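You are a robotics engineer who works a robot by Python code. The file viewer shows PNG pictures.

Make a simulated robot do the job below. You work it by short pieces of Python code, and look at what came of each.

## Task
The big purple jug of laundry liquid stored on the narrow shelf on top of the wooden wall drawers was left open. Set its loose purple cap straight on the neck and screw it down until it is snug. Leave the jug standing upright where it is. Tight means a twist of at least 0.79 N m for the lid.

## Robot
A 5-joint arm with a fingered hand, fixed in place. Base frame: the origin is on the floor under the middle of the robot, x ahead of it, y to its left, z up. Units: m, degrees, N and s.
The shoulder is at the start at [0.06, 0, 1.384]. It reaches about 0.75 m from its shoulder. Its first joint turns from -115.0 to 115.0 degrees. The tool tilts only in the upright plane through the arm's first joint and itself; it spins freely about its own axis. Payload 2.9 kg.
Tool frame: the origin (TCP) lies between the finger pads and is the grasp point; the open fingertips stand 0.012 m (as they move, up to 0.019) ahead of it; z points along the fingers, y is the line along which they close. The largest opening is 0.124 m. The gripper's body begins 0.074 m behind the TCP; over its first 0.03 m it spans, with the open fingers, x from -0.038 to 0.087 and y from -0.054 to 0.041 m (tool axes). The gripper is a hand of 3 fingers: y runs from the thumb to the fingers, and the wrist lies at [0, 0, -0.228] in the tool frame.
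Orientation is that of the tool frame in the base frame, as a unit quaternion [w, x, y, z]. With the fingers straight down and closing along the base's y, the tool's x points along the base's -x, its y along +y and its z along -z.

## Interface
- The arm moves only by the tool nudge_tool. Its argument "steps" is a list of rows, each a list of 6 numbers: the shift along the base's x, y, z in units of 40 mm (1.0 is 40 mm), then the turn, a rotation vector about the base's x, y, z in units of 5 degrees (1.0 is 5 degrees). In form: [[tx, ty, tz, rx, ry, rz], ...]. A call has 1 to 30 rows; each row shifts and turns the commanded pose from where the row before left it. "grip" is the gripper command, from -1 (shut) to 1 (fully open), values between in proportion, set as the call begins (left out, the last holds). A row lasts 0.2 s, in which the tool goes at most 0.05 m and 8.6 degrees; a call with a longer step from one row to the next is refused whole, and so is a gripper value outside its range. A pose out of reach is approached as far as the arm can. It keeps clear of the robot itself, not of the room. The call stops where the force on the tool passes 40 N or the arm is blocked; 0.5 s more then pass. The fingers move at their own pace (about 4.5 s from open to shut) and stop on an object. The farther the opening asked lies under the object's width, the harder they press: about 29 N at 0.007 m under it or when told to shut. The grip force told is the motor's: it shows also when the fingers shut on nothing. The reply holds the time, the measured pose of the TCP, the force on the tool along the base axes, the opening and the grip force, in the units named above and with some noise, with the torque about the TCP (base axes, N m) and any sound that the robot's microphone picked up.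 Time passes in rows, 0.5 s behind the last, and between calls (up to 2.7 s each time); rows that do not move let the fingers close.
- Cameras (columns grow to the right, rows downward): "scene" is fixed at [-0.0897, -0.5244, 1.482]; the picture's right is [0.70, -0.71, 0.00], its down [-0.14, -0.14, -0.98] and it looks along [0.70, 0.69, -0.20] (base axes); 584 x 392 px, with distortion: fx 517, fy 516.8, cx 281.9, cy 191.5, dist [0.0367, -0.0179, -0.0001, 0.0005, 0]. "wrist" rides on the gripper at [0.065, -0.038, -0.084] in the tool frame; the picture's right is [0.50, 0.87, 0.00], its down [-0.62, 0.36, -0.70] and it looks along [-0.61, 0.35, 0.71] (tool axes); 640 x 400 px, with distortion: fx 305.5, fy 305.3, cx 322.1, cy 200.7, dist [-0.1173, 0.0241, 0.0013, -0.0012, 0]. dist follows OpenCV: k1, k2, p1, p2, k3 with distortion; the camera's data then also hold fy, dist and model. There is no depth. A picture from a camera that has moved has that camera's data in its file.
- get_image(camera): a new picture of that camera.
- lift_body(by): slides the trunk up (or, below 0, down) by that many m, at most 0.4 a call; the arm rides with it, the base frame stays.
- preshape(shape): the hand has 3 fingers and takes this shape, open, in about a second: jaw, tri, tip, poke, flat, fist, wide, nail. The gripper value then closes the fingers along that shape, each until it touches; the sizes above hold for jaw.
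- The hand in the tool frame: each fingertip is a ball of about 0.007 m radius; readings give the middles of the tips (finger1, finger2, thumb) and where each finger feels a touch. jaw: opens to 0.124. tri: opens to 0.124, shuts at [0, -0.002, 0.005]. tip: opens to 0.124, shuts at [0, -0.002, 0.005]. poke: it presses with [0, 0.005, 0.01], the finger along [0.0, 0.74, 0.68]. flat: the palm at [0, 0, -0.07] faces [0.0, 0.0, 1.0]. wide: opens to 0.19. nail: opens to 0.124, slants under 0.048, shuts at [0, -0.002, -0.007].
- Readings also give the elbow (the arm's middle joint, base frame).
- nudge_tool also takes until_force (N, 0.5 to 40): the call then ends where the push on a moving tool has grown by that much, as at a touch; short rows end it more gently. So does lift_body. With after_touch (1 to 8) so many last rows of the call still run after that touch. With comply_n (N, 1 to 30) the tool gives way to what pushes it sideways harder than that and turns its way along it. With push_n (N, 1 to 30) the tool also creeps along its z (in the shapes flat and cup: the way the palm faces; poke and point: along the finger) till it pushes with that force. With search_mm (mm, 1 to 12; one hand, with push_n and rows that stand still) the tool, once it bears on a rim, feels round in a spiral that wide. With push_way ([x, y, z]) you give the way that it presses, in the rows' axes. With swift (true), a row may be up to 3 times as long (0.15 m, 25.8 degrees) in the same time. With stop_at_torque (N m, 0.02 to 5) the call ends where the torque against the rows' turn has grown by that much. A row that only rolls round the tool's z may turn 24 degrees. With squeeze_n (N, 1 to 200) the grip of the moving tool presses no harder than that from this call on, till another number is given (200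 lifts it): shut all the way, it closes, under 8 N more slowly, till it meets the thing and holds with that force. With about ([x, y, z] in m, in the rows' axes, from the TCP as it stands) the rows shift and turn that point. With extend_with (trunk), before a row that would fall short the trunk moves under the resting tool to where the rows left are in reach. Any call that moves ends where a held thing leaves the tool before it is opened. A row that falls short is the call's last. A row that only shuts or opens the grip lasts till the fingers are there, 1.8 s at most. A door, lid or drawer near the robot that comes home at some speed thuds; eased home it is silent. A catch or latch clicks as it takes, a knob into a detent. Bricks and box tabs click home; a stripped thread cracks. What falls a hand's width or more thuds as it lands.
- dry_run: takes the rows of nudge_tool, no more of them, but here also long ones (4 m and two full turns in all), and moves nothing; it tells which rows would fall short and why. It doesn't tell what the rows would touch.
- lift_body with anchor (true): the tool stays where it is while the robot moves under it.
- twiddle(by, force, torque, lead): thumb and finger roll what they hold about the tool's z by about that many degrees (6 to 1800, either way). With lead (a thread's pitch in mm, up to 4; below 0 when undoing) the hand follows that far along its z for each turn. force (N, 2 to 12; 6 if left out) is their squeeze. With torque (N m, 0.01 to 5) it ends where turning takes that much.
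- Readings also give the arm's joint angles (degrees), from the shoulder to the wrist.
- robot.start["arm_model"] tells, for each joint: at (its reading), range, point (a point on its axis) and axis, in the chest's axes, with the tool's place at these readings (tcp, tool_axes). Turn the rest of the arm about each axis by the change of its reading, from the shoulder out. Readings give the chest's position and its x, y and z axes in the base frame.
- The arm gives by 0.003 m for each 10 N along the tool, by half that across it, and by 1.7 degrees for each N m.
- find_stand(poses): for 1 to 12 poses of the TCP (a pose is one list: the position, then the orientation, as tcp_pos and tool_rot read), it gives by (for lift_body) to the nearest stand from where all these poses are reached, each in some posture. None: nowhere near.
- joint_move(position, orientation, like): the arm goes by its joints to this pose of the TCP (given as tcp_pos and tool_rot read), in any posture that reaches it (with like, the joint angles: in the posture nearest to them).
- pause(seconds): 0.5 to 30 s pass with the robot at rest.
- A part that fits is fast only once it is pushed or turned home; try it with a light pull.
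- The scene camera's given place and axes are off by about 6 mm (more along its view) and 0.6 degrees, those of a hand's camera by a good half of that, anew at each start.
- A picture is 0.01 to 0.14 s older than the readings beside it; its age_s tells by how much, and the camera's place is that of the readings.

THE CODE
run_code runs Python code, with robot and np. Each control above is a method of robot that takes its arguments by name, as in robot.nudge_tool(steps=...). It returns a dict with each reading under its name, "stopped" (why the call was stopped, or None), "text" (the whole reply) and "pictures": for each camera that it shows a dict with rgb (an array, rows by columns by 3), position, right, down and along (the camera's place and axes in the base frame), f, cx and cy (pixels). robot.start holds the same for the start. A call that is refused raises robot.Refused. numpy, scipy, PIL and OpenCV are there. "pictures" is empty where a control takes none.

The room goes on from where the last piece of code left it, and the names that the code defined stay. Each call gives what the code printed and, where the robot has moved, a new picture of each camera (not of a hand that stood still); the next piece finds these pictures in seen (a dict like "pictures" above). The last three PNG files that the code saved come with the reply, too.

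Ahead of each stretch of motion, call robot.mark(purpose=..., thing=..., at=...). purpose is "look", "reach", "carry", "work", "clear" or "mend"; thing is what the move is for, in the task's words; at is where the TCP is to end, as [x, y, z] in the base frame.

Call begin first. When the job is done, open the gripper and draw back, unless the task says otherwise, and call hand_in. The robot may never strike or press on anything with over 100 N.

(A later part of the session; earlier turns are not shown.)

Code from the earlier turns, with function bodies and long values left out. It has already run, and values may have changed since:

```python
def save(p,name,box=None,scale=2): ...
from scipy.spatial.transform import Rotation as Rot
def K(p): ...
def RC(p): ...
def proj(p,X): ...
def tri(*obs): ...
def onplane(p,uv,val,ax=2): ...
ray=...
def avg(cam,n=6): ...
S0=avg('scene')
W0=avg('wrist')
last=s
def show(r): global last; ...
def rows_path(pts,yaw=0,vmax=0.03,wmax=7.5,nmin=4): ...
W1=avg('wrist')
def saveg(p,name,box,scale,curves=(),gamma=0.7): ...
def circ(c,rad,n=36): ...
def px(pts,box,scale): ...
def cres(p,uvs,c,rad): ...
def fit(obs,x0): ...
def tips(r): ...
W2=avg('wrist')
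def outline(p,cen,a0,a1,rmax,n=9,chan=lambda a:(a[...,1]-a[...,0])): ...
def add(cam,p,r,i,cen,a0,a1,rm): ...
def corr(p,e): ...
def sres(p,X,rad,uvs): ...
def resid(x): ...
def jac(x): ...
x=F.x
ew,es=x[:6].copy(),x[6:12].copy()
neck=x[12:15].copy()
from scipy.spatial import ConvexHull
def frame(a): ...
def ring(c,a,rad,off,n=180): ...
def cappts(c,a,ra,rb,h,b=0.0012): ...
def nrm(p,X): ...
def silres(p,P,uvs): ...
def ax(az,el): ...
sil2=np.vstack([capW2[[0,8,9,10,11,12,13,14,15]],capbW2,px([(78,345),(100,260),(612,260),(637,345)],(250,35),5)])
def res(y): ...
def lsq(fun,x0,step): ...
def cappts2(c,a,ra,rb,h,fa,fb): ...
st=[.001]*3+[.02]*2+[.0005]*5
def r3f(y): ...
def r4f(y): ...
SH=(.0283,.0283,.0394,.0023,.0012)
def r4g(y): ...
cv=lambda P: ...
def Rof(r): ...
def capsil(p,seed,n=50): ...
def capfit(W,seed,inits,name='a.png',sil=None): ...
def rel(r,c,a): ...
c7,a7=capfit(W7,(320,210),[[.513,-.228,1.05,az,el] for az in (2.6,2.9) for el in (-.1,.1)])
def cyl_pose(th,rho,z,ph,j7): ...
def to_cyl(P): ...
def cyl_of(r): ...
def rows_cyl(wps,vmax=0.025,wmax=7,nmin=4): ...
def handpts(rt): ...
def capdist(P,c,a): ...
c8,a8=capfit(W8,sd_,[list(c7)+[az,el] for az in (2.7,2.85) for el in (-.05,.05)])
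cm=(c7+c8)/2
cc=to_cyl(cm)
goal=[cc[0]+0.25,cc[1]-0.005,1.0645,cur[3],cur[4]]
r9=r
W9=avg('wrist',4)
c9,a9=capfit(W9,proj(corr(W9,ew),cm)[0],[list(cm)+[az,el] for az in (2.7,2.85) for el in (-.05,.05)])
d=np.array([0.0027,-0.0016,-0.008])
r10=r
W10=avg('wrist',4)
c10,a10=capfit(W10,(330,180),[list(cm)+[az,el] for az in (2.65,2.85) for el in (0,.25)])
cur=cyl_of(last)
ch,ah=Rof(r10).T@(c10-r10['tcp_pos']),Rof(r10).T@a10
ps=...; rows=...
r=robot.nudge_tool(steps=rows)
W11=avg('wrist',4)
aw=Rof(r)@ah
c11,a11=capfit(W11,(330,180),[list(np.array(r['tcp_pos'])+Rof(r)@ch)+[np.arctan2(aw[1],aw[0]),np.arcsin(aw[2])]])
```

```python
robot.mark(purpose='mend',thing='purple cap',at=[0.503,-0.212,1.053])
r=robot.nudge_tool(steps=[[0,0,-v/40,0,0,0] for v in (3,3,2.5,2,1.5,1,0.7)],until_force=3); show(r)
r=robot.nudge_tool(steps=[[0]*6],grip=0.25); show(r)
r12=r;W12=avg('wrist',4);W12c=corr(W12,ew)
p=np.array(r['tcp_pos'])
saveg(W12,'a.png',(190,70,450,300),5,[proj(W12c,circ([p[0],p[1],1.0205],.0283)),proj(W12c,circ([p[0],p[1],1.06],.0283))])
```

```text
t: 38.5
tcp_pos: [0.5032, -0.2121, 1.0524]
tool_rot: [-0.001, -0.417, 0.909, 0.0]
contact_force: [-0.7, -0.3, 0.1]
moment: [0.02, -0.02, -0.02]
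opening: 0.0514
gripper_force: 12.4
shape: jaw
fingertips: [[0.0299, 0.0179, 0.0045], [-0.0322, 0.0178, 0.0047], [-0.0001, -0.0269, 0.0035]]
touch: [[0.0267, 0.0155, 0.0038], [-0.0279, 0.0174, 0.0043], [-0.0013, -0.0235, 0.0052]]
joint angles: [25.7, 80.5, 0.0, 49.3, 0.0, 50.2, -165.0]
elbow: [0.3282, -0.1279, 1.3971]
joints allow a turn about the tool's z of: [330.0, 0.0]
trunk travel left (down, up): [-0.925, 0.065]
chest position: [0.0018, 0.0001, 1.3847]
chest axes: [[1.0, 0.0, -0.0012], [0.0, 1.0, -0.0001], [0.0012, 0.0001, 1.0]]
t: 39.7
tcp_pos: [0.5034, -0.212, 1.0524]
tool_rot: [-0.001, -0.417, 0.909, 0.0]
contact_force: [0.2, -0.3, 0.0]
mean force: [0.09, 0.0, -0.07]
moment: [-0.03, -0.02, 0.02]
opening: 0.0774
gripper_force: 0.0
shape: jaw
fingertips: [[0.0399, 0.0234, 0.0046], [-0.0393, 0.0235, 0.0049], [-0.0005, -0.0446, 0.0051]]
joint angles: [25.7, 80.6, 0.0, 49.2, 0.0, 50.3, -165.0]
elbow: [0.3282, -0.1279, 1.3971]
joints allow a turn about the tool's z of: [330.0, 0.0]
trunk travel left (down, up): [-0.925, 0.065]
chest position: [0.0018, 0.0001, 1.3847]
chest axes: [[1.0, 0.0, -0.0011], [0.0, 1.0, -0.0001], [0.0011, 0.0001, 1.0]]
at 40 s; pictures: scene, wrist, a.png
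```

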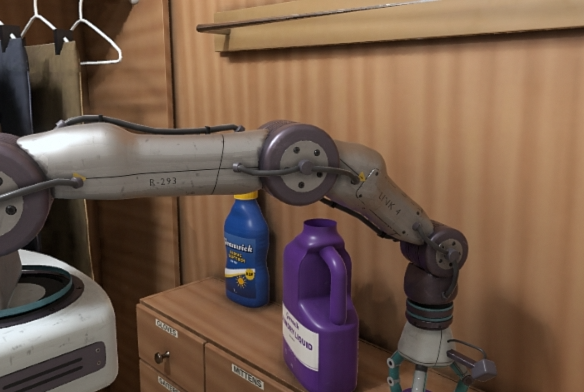

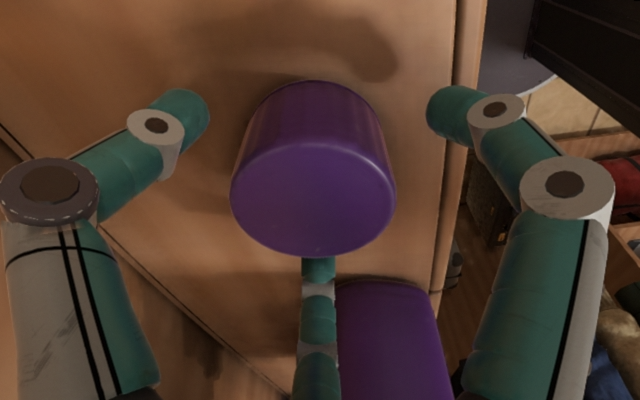

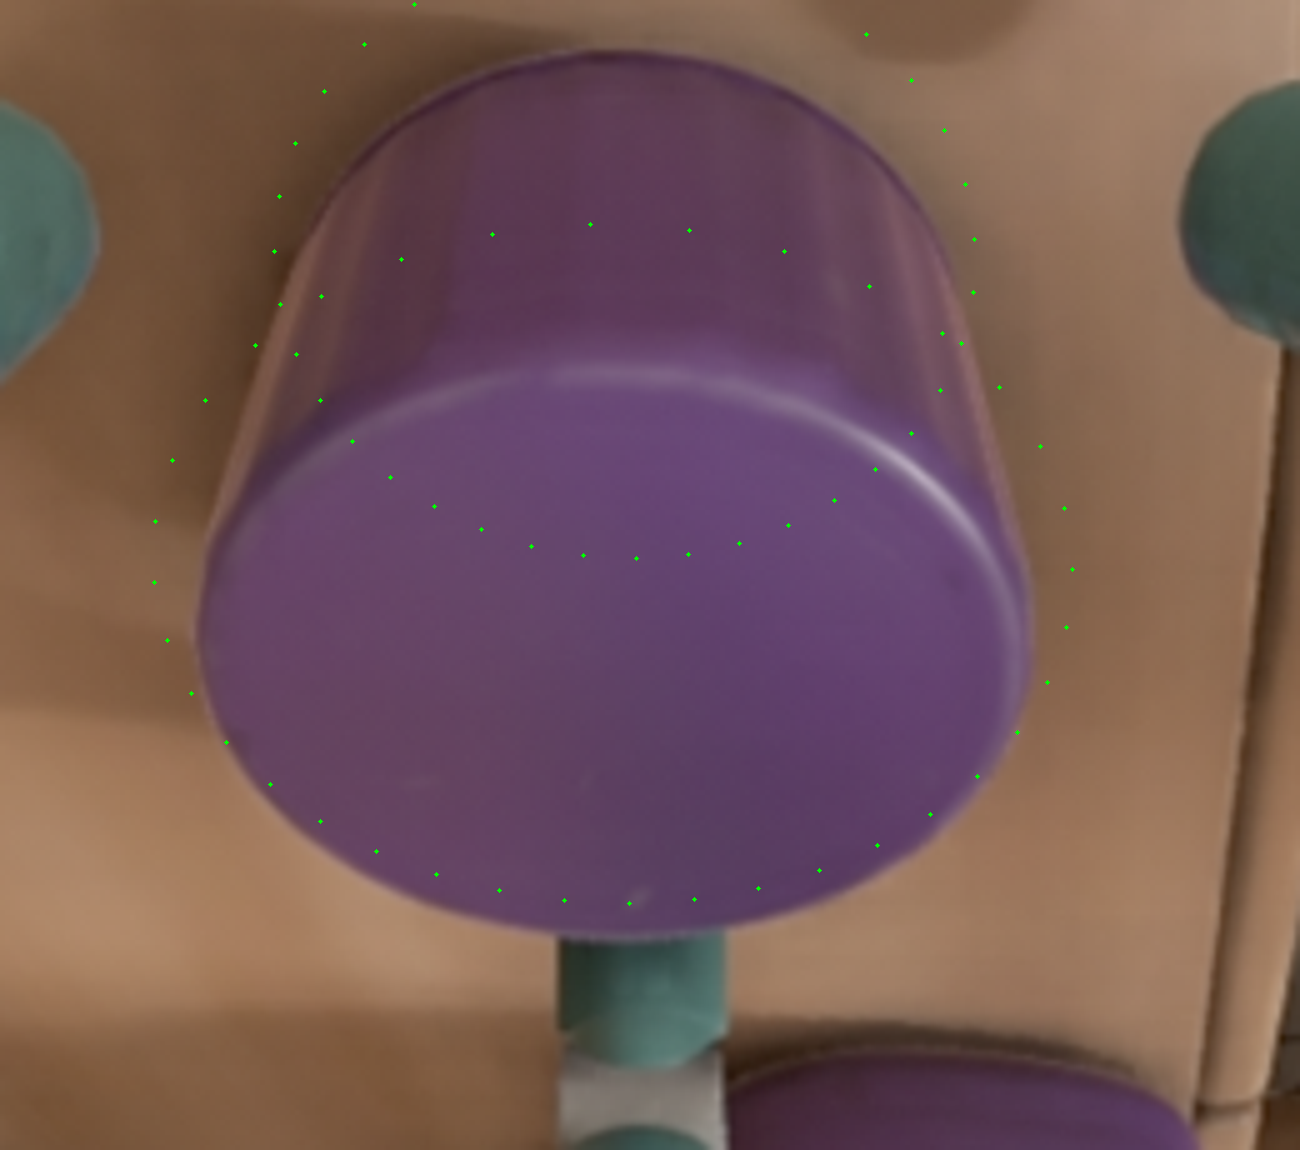

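```python
sil12=px([(615,49),(500,68),(400,125),(325,205),(280,300),(240,430),(205,555),(196,630),(215,730),(290,830),(420,902),(540,935),(740,930),(860,888),(970,810),(1025,705),(1030,590),(995,430),(955,275),(900,175),(810,100),(710,60)],(190,70),5)
def upfit(W,sil,c0):
    Wc=corr(W,ew);U=nrm(Wc,np.array([sum(ray(Wc,uv)) for uv in sil]))
    def fun(y):
        H=ConvexHull(nrm(Wc,cappts2(y[:3],[y[3],y[4],1],*SH)));return (U@H.equations[:,:2].T+H.equations[:,2]).max(1)
    y,f=lsq(fun,list(c0)+[0,0],st[:5]);print('free',y[:3],np.degrees(y[3:]),np.round(np.std(f),2))
    y2,f=lsq(lambda z:fun(np.r_[z,0,0]),y[:3],st[:3]);print('level',y2,np.round(np.std(f),2));return y,y2
y12,c12=upfit(W12,sil12,[.505,-.205,1.04]);rel(r12,c12,np.array([0,0,1.]))
upfit(W2,sil2,[.52,-.178,1.04])
```

```text
free [ 0.505  -0.2044  1.0397] [0.4185 1.6822] 0.56
level [ 0.5049 -0.2045  1.0395] 0.64
tip axial 0.0084 radial 0.0506 [-0.0453 -0.0225  0.0084]
tip axial 0.008 radial 0.0382 [0.0063 0.0376 0.008 ]
tip axial 0.0078 radial 0.0487 [ 0.0326 -0.0362  0.0078]
free [ 0.5213 -0.1785  1.0387] [2.381  1.8955] 0.32
level [ 0.5208 -0.1787  1.039 ] 0.48
at 40 s; pictures: none, as the robot has not moved
```

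```python
T=[float(c12[0]),float(c12[1]),1.0505]
robot.mark(purpose='reach',thing='purple cap',at=T)
r=robot.nudge_tool(steps=rows_path([last['tcp_pos'],T],vmax=0.005,nmin=3)); show(r)
assert np.linalg.norm(np.array(r['tcp_pos'])-T)<0.002
r=robot.nudge_tool(steps=[[0]*6],grip=-1,squeeze_n=200); show(r)
r13=r;W13=avg('wrist',4);W13c=corr(W13,ew)
p=np.array(r['tcp_pos'])
saveg(W13,'a.png',(190,50,450,280),5,[proj(W13c,circ([p[0],p[1],1.020],.0283)),proj(W13c,circ([p[0],p[1],1.0594],.0283))])
```

```text
t: 40.6
tcp_pos: [0.5038, -0.2046, 1.0509]
tool_rot: [-0.001, -0.417, 0.909, 0.0]
contact_force: [-0.1, 0.3, 0.0]
moment: [0.0, 0.02, 0.02]
opening: 0.0773
gripper_force: 0.0
shape: jaw
fingertips: [[0.039, 0.0227, 0.0043], [-0.0387, 0.0226, 0.0043], [-0.0005, -0.0446, 0.0051]]
joint angles: [24.8, 80.1, 0.0, 50.9, 0.0, 49.0, -164.2]
elbow: [0.325, -0.1226, 1.401]
joints allow a turn about the tool's z of: [330.0, 0.0]
trunk travel left (down, up): [-0.925, 0.065]
chest position: [0.0018, 0.0002, 1.3847]
chest axes: [[1.0, 0.0, -0.0011], [0.0, 1.0, -0.0002], [0.0011, 0.0002, 1.0]]
t: 42.2
tcp_pos: [0.5037, -0.2049, 1.0508]
tool_rot: [-0.001, -0.417, 0.909, 0.0]
contact_force: [-1.7, -0.3, 0.4]
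mean force: [-0.12, -0.05, -0.14]
moment: [-0.02, 0.03, 0.0]
opening: 0.0511
gripper_force: 29.6
shape: jaw
fingertips: [[0.0274, 0.0163, 0.0042], [-0.0277, 0.016, 0.0048], [-0.0002, -0.0301, 0.0033]]
touch: [[0.0246, 0.0152, 0.0036], [-0.0256, 0.0147, 0.0047], [-0.0004, -0.0275, 0.0047]]
joint angles: [24.9, 80.1, 0.0, 50.9, 0.0, 49.0, -164.2]
elbow: [0.325, -0.1226, 1.401]
joints allow a turn about the tool's z of: [330.0, 0.0]
trunk travel left (down, up): [-0.925, 0.065]
chest position: [0.0018, 0.0001, 1.3847]
chest axes: [[1.0, 0.0, -0.0012], [0.0, 1.0, -0.0002], [0.0012, 0.0002, 1.0]]
at 42 s; pictures: scene, wrist, a.png
```

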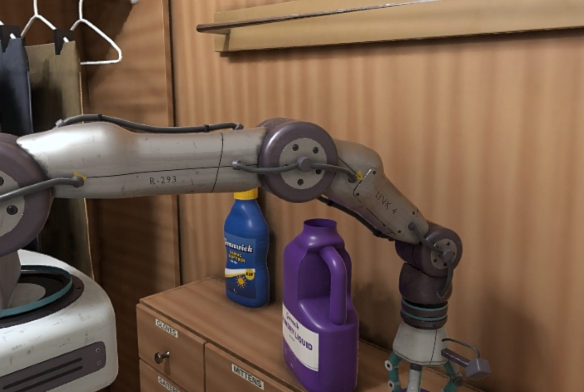

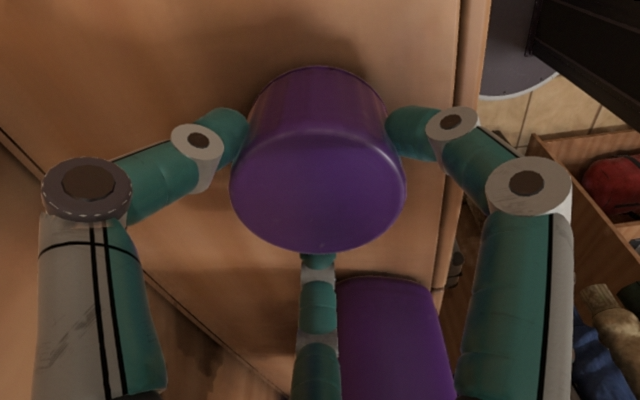

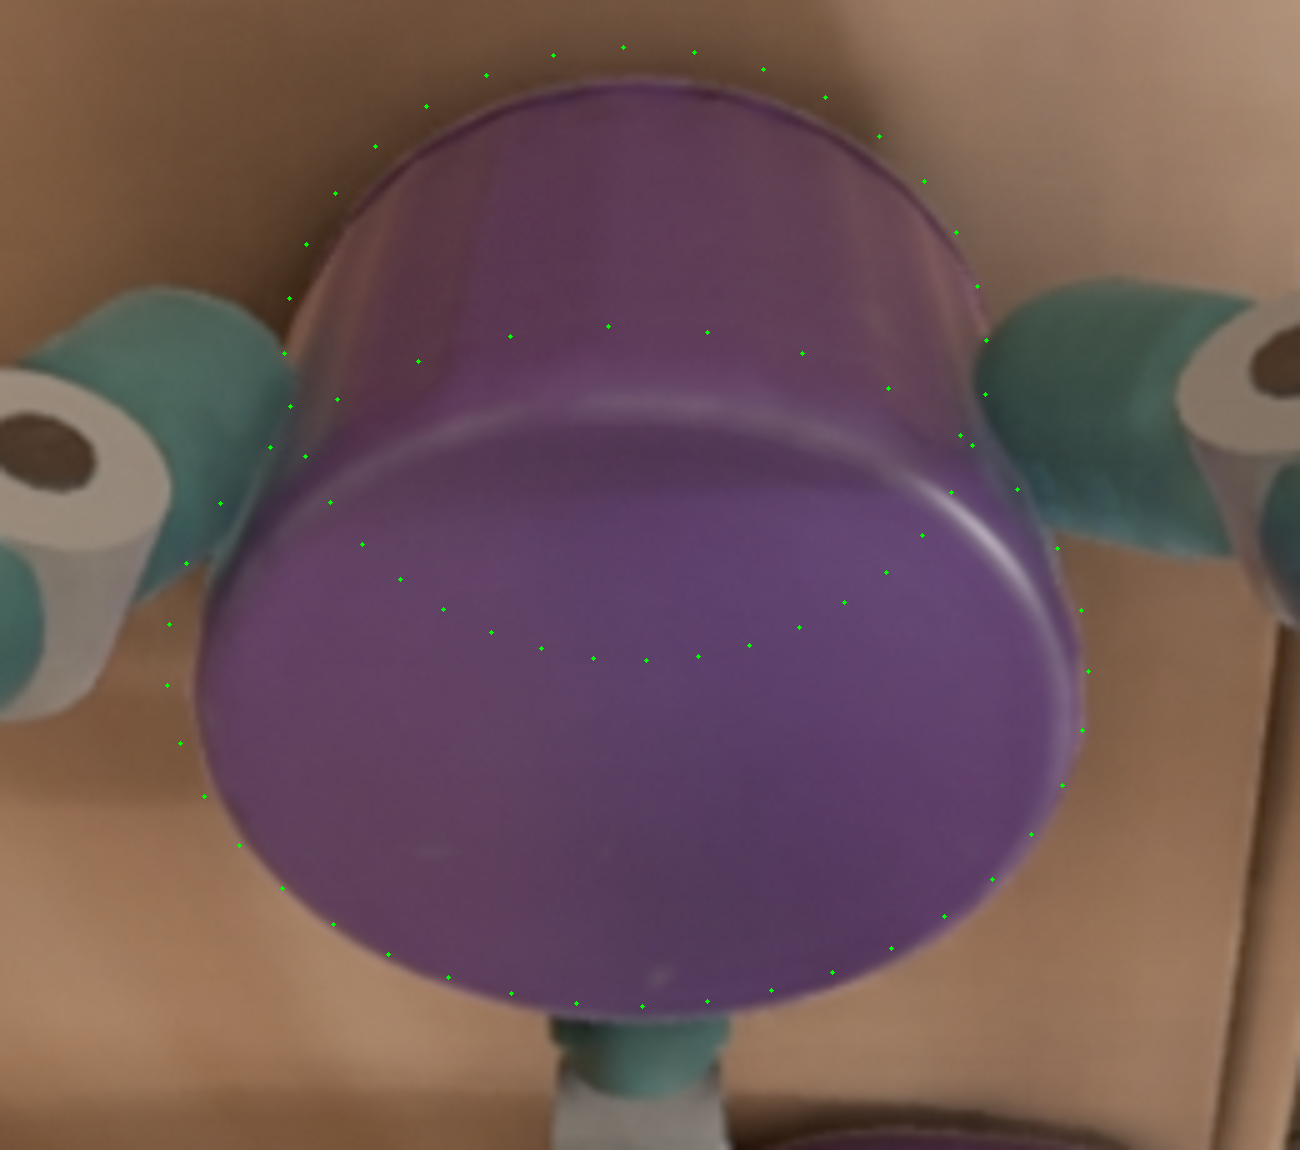

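```python
sil13=px([(640,75),(520,95),(420,148),(345,220),(295,320),(203,610),(193,700),(215,810),(300,915),(430,985),(540,1014),(760,1011),(900,962),(1020,870),(1078,765),(1081,660),(980,300),(920,198),(830,122),(740,87)],(190,50),5)
y13,c13=upfit(W13,sil13,[.504,-.205,1.04]);ch=Rof(r13).T@(c13-r13['tcp_pos']);print('in hand',ch)
cur=cyl_of(last);nc=to_cyl(neck);print(nc)
rows,ps=rows_cyl([cur,[24.5,0.480,1.17,0,-164],[21,0.462,1.285,0,-164],[12,0.447,1.321,0,-165],[nc[0],nc[1],1.320,0,-166]],vmax=0.025)
print(len(rows),robot.dry_run(steps=rows)['text'])
robot.mark(purpose='carry',thing='purple cap',at=[float(neck[0]),float(neck[1]),1.30])
r=robot.nudge_tool(steps=rows); show(r)
r14=r;W14=avg('wrist');S14=avg('scene');W14c=corr(W14,ew);S14c=corr(S14,es)
cw=np.array(r['tcp_pos'])+Rof(r)@ch;print(cw,neck)
saveg(W14,'a.png',(190,0,450,280),4,[proj(W14c,circ(neck,.026))])
saveg(S14,'b.png',(275,165,365,255),12,[proj(S14c,circ(neck,.026)),proj(S14c,circ(cw-[0,0,.0197],.0283))])
```

```text
free [ 0.5034 -0.2031  1.0415] [0.4242 2.7145] 0.8
level [ 0.5033 -0.2035  1.0413] 0.97
in hand [-0.0009  0.0012  0.0095]
[np.float64(1.8595174558209326), np.float64(0.4481094335098975), np.float64(1.2719299967442044)]
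21 every row is in reach
fingertips at the last pose, as now bent (base frame): [[0.487, -0.039, 1.315], [0.502, 0.014, 1.314], [0.54, -0.026, 1.315]]
t: 46.9
tcp_pos: [0.5079, -0.0184, 1.323]
tool_rot: [0.0, -0.602, 0.798, 0.0]
contact_force: [-2.4, -4.8, 9.8]
moment: [0.28, 0.08, 0.08]
opening: 0.0517
gripper_force: 29.0
shape: jaw
fingertips: [[0.0283, 0.0159, 0.0041], [-0.0279, 0.0168, 0.0037], [-0.0002, -0.0301, 0.0033]]
touch: [[0.0249, 0.0151, 0.0035], [-0.0267, 0.0139, 0.0048], [-0.0002, -0.0274, 0.0042]]
joint angles: [2.3, 42.3, 0.0, 63.2, 0.0, 74.5, -166.4]
elbow: [0.2809, -0.0103, 1.5795]
joints allow a turn about the tool's z of: [330.0, 0.0]
trunk travel left (down, up): [-0.925, 0.065]
chest position: [-0.0012, 0.0002, 1.3839]
chest axes: [[1.0, 0.0, 0.0006], [0.0, 1.0, 0.0004], [-0.0006, -0.0004, 1.0]]
[ 0.507  -0.0172  1.3135] [ 0.5099 -0.0165  1.2719]
at 47 s; pictures: scene, wrist, a.png, b.png
```

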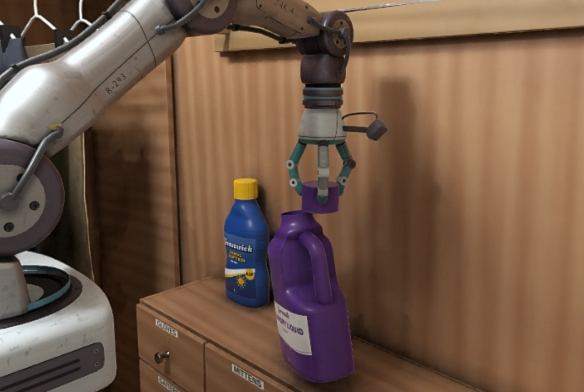

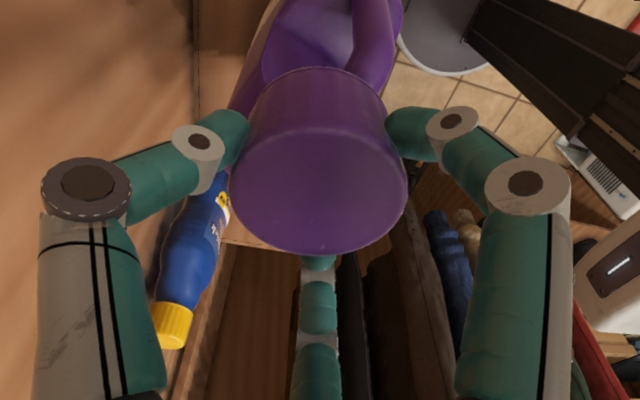

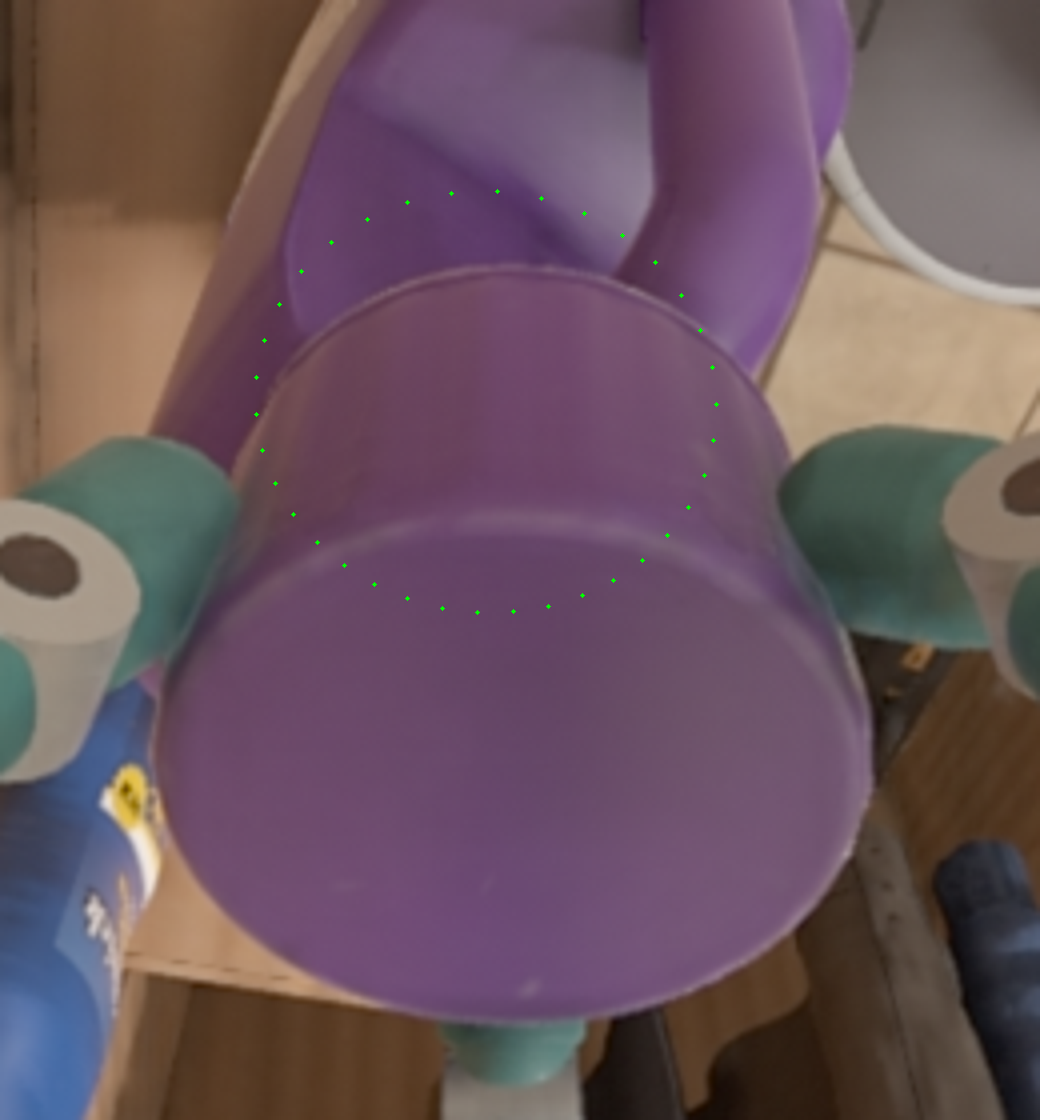

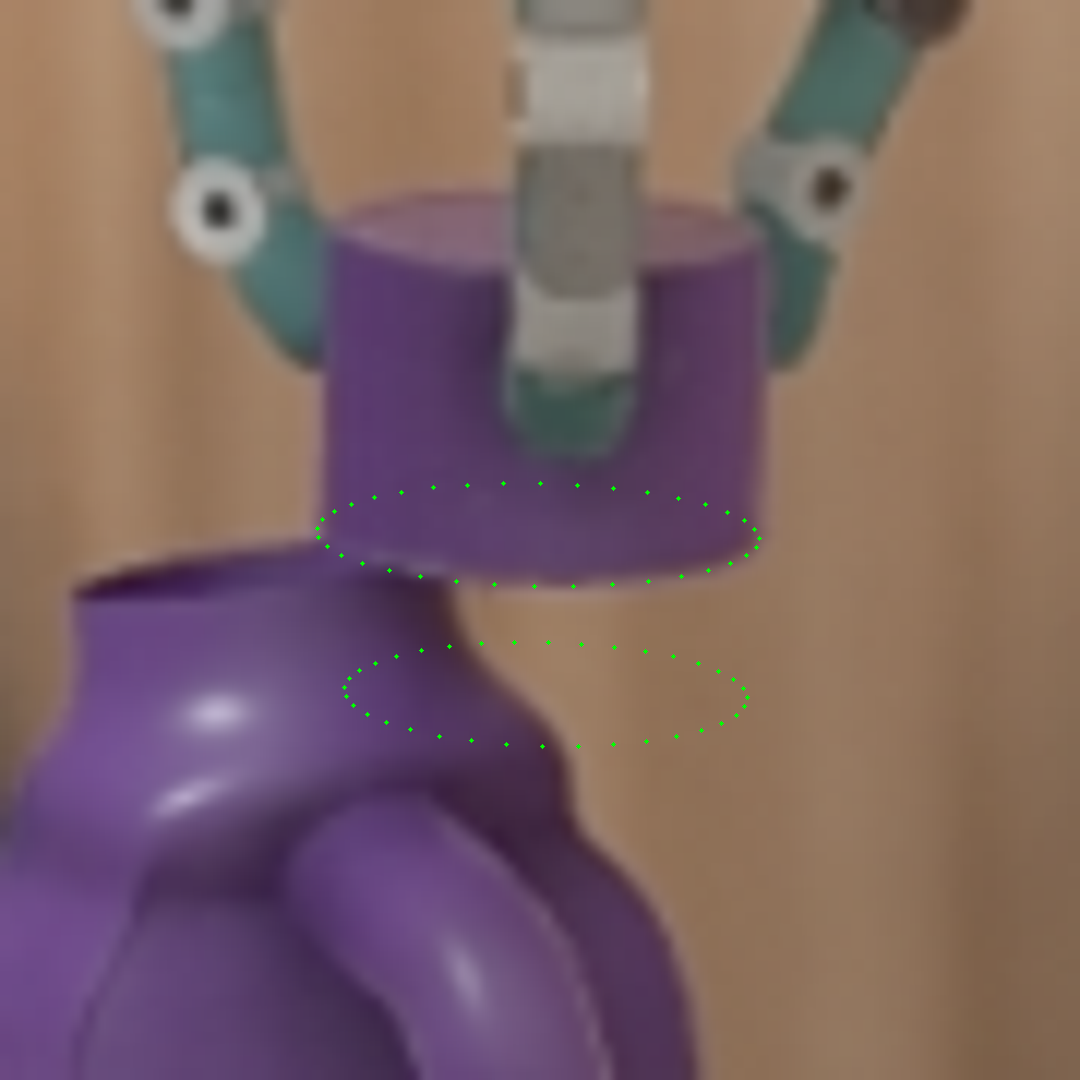

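```python
def wrench(n=25):
    rs=[robot.get_image(camera='scene') for i in range(n)]
    if 'contact_force' not in rs[0]: print(rs[0].keys());return None,None
    return np.mean([q['contact_force'] for q in rs],0),np.mean([q['moment'] for q in rs],0)
Fm,Mm=wrench();print(Fm,Mm)
if Fm is not None:
    r0=np.cross(Fm,Mm)/(Fm@Fm)
    for z in (-.03,-.02,-.01,0): print('line of force',r0+Fm*(z-r0[2])/Fm[2])
print(tips(r14)-r14['tcp_pos'])
S14b=avg('scene',4);print(np.abs(S14b['rgb']-S14['rgb'])[200:390,260:360].max())
saveg(S14b,'a.png',(240,160,400,392),5);saveg(S0,'b.png',(240,160,400,392),5);saveg(W14,'c.png',(0,0,640,400),2)
```

```text
dict_keys(['stopped', 'text', 'taken', 'pictures'])
None None
[[-0.0231 -0.0228 -0.0041]
 [-0.0085  0.0314 -0.0037]
 [ 0.029  -0.0081 -0.0033]]
2.25
at 47 s; pictures: a.png, b.png, c.png
```

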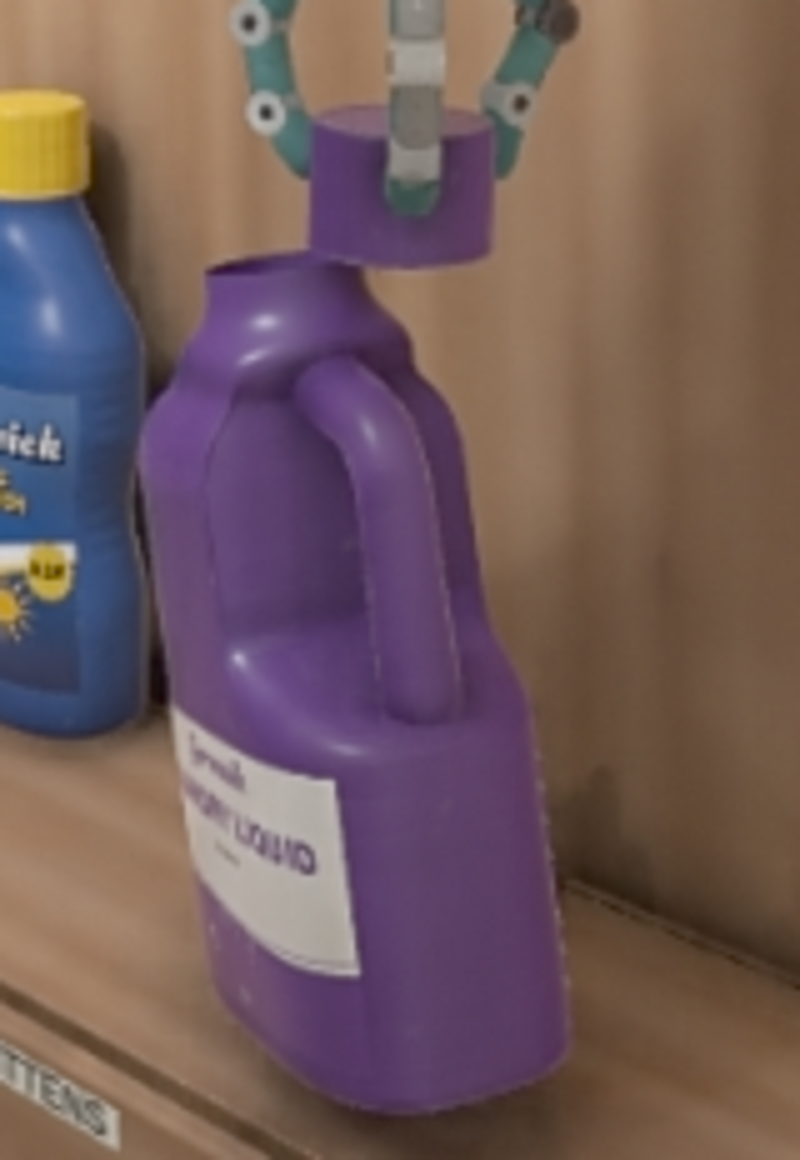

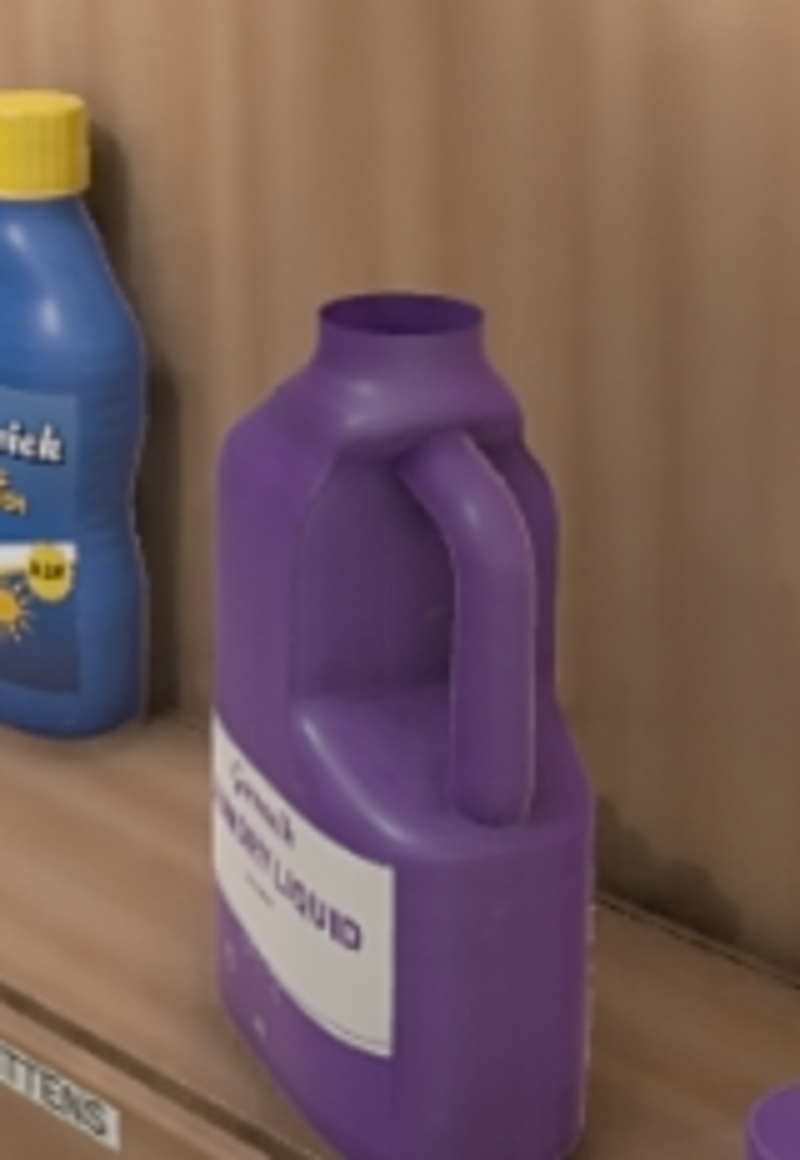

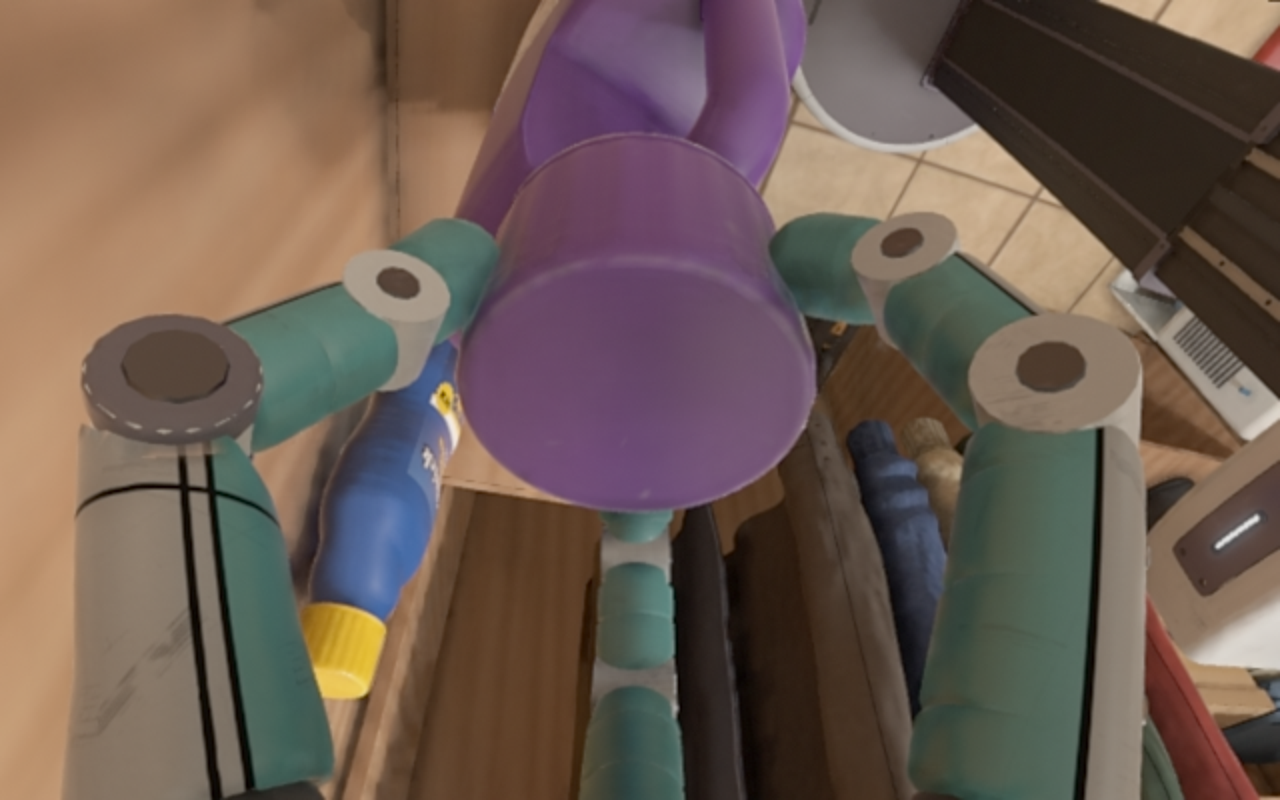

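```python
r=robot.pause(seconds=0.6);show(r)
Fm=np.array(r['mean force']);Mm=(np.array(r['moment'])+r14['moment'])/2
r0=np.cross(Fm,Mm)/(Fm@Fm)
for z in (-.03,-.02,-.01,0): print('line of force',r0+Fm*(z-r0[2])/Fm[2])
Sc=corr(S0,es)
L1,L2=x[23:26],x[26:29]
L3=tri((Sc,px([(214,708)],(240,160),5)[0]),(corr(W0,ew),(217,118)))[0]
Hb=tri((Sc,(338,322)),(corr(W1,ew),(290,67)))[0]
print(L1,L2,L3,Hb)
obs=px([(336,781),(360,975),(175,702)],(240,160),5)
piv=np.array([0.52,0.06,1.02])
def jr(y):
    R=Rot.from_rotvec(y[:3]).as_matrix();T=lambda P:(P-piv)@R.T+piv+y[3:6]
    e=(proj(Sc,T(np.array([L1,L2,L3])))-obs)*np.array([[1],[1],[.4]])
    rim=silres(Sc,T(circ(neck,.026,180)),px([(73,596),(130,570),(200,555),(290,545),(120,600),(200,596)],(275,165),12))
    return np.r_[e.ravel(),rim,y[3:6]/np.array([.004,.004,.003])]
yj,fj=lsq(jr,[-.18,0,0,0,0,0],[.01]*3+[.001]*3);R=Rot.from_rotvec(yj[:3]).as_matrix()
nk=(neck-piv)@R.T+piv+yj[3:]
print(np.degrees(yj[:3]),yj[3:],np.round(fj,1),'neck',nk,'axis',R[:,2])
for P in (tips(r14)[1],cw-[0,0,.0197]): print('in jug frame rel. rim',R.T@(P-nk))
```

```text
t: 47.5
tcp_pos: [0.5076, -0.019, 1.3232]
tool_rot: [0.0, -0.602, 0.798, 0.0]
contact_force: [-1.4, -4.8, 8.7]
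mean force: [-1.32, -5.14, 8.97]
moment: [0.2, 0.08, 0.1]
opening: 0.0517
gripper_force: 28.7
shape: jaw
fingertips: [[0.0283, 0.0159, 0.0041], [-0.0279, 0.0168, 0.0037], [-0.0002, -0.0301, 0.0033]]
touch: [[0.0256, 0.0145, 0.0044], [-0.0263, 0.0142, 0.0055], [-0.0003, -0.0285, 0.0042]]
joint angles: [2.3, 42.3, 0.0, 63.2, 0.0, 74.5, -166.4]
elbow: [0.2809, -0.007, 1.5807]
trunk travel left (down, up): [-0.925, 0.065]
chest position: [-0.0009, -0.0, 1.3838]
chest axes: [[1.0, 0.0, 0.0004], [0.0, 1.0, 0.0005], [-0.0004, -0.0005, 1.0]]
line of force [-0.0049  0.0441 -0.03  ]
line of force [-0.0064  0.0383 -0.02  ]
line of force [-0.0079  0.0326 -0.01  ]
line of force [-0.0093  0.0269  0.    ]
[ 0.4505 -0.0671  1.1251] [ 0.4505 -0.0672  1.065 ] [0.5092 0.0627 1.1181] [ 0.4794 -0.0799  1.1371]
[-10.8135  -0.1131   0.1665] [-0.0007  0.0008 -0.0016] [-0.3 -0.2  0.3  0.4  0.2 -0.2  0.1 -0.1 -0.  -0.2 -0.   0.  -0.2  0.2
 -0.5] neck [0.5088 0.0329 1.2802] axis [-0.0022  0.1876  0.9822]
in jug frame rel. rim [-0.0094 -0.0268  0.0347]
in jug frame rel. rim [-0.002  -0.0518  0.0039]
at 47 s; pictures: scene, wrist
```

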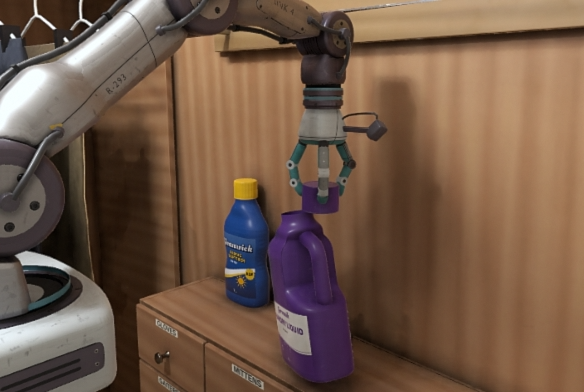

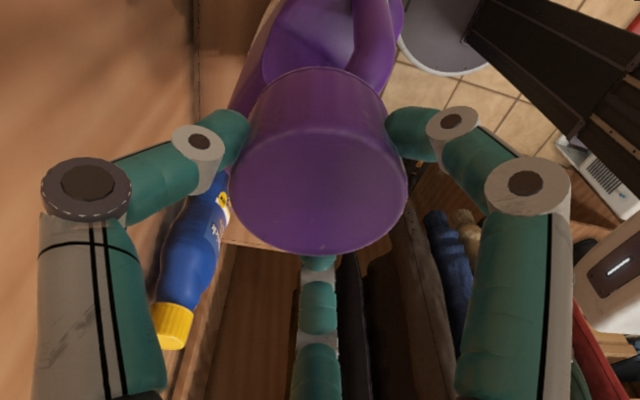

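```python
robot.mark(purpose='mend',thing='purple jug',at=[0.509,-0.080,1.316])
w=np.r_[1.5,2.2,[3]*12,2.6,2.3,[2]*10];w=w/w.sum()
d=np.array([-0.001,-0.063,-0.004])
r=robot.nudge_tool(steps=[list(d*k/.04)+[0,0,0] for k in w]); show(r)
r15=r;S15=avg('scene');W15=avg('wrist');S15c=corr(S15,es)
saveg(S15,'a.png',(240,160,400,392),5,[proj(S15c,circ(neck,.026)),proj(S15c,np.array([L1,L2,L3]))])
saveg(W15,'c.png',(0,0,640,400),2,[proj(corr(W15,ew),circ(neck,.026))])
```

```text
t: 53.5
tcp_pos: [0.5111, -0.0699, 1.3157]
tool_rot: [-0.003, -0.598, 0.802, 0.001]
contact_force: [0.6, -0.1, 0.2]
moment: [0.02, 0.0, 0.01]
opening: 0.0519
gripper_force: 28.6
shape: jaw
fingertips: [[0.0268, 0.0157, 0.0038], [-0.0279, 0.0168, 0.0037], [-0.0002, -0.0301, 0.0033]]
touch: [[0.0237, 0.0154, 0.0043], [-0.0248, 0.0149, 0.0045], [0.0, -0.0281, 0.0041]]
joint angles: [9.1, 44.3, 0.0, 60.9, 0.0, 75.1, -172.5]
elbow: [0.2859, -0.035, 1.5737]
out of reach, approached as far as the arm can: row 24 (row 24: joint 5 at its end (1 is at the shoulder); short by 0.004 m and 1.0 degrees)
joints allow a turn about the tool's z of: [340.0, 0.0]
trunk travel left (down, up): [-0.925, 0.065]
chest position: [0.0008, 0.0017, 1.3848]
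chest axes: [[1.0, 0.0, -0.001], [0.0, 1.0, -0.0008], [0.001, 0.0008, 1.0]]
at 54 s; pictures: scene, wrist, a.png, c.png
```

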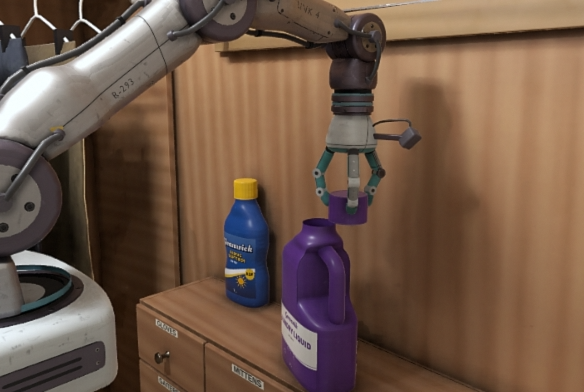

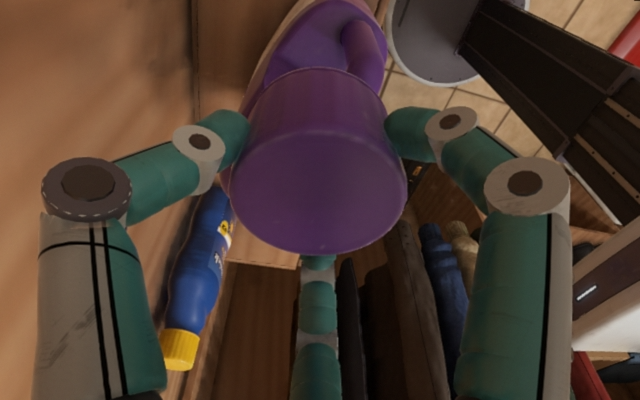

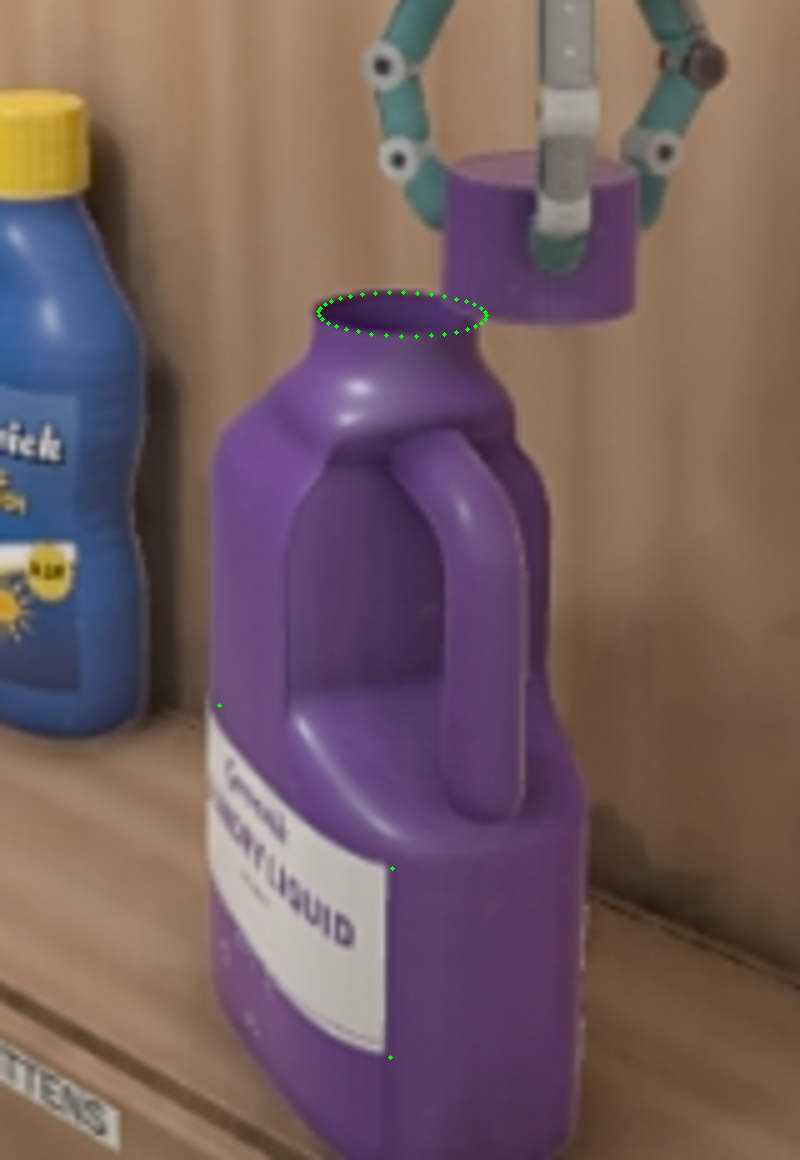

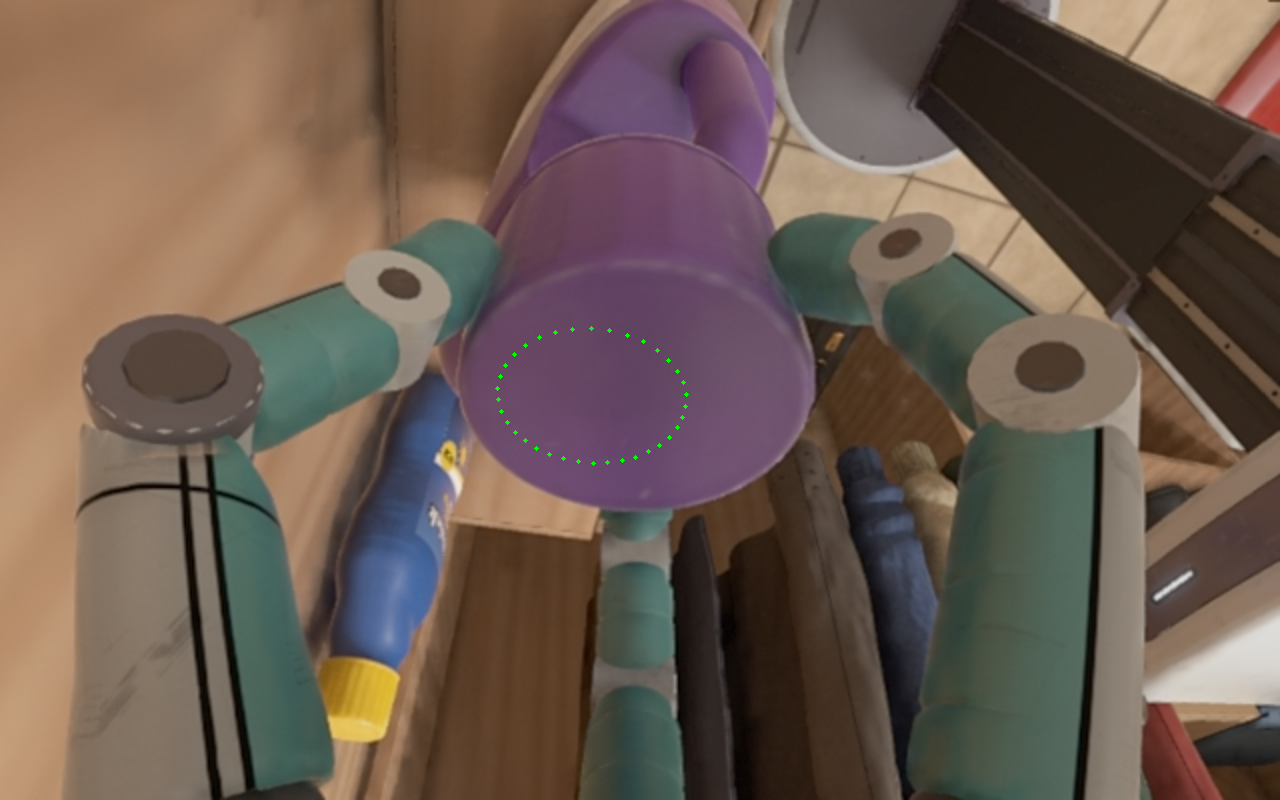

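```python
cur=cyl_of(last);print(cur);cur[3]=0;cur[4]=-172
n2=neck+[-0.001,0.001,0];nc=to_cyl(n2)
rows,ps=rows_cyl([cur,[cur[0]+.2,0.451,1.338,0,-168],[7,0.448,1.3435,0,-167],[nc[0],nc[1],1.3435,0,-166]],vmax=0.006)
print(len(rows))
robot.mark(purpose='carry',thing='purple cap',at=[float(n2[0]),float(n2[1]),1.343])
r=robot.nudge_tool(steps=rows,until_force=3); show(r)
r16=r;W16=avg('wrist');S16=avg('scene');W16c=corr(W16,ew);S16c=corr(S16,es)
cw=np.array(r['tcp_pos'])+Rof(r)@ch;print(cw,neck)
saveg(W16,'a.png',(220,0,420,140),6)
saveg(S16,'b.png',(275,155,365,245),12)
```

```text
[np.float64(8.597506801528965), np.float64(0.4542039409780589), 1.3157, np.float64(-0.32311007459928986), -172.5]
17
t: 57.6
tcp_pos: [0.5098, -0.0168, 1.3426]
tool_rot: [-0.001, -0.604, 0.797, -0.001]
contact_force: [1.3, -0.3, -0.1]
moment: [-0.01, 0.01, -0.03]
opening: 0.052
gripper_force: 29.8
shape: jaw
fingertips: [[0.0268, 0.0157, 0.0038], [-0.0279, 0.0168, 0.0037], [-0.0002, -0.0301, 0.0033]]
touch: [[0.0239, 0.0157, 0.0043], [-0.026, 0.0148, 0.0045], [-0.0001, -0.0267, 0.0039]]
joint angles: [2.3, 41.6, 0.0, 59.4, 0.0, 79.1, -166.6]
elbow: [0.2783, -0.0089, 1.5785]
joints allow a turn about the tool's z of: [330.0, 0.0]
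trunk travel left (down, up): [-0.925, 0.065]
chest position: [0.0008, 0.002, 1.3848]
chest axes: [[1.0, 0.0, -0.001], [0.0, 1.0, -0.001], [0.001, 0.001, 1.0]]
[ 0.5089 -0.0157  1.3331] [ 0.5099 -0.0165  1.2719]
at 58 s; pictures: scene, wrist, a.png, b.png
```

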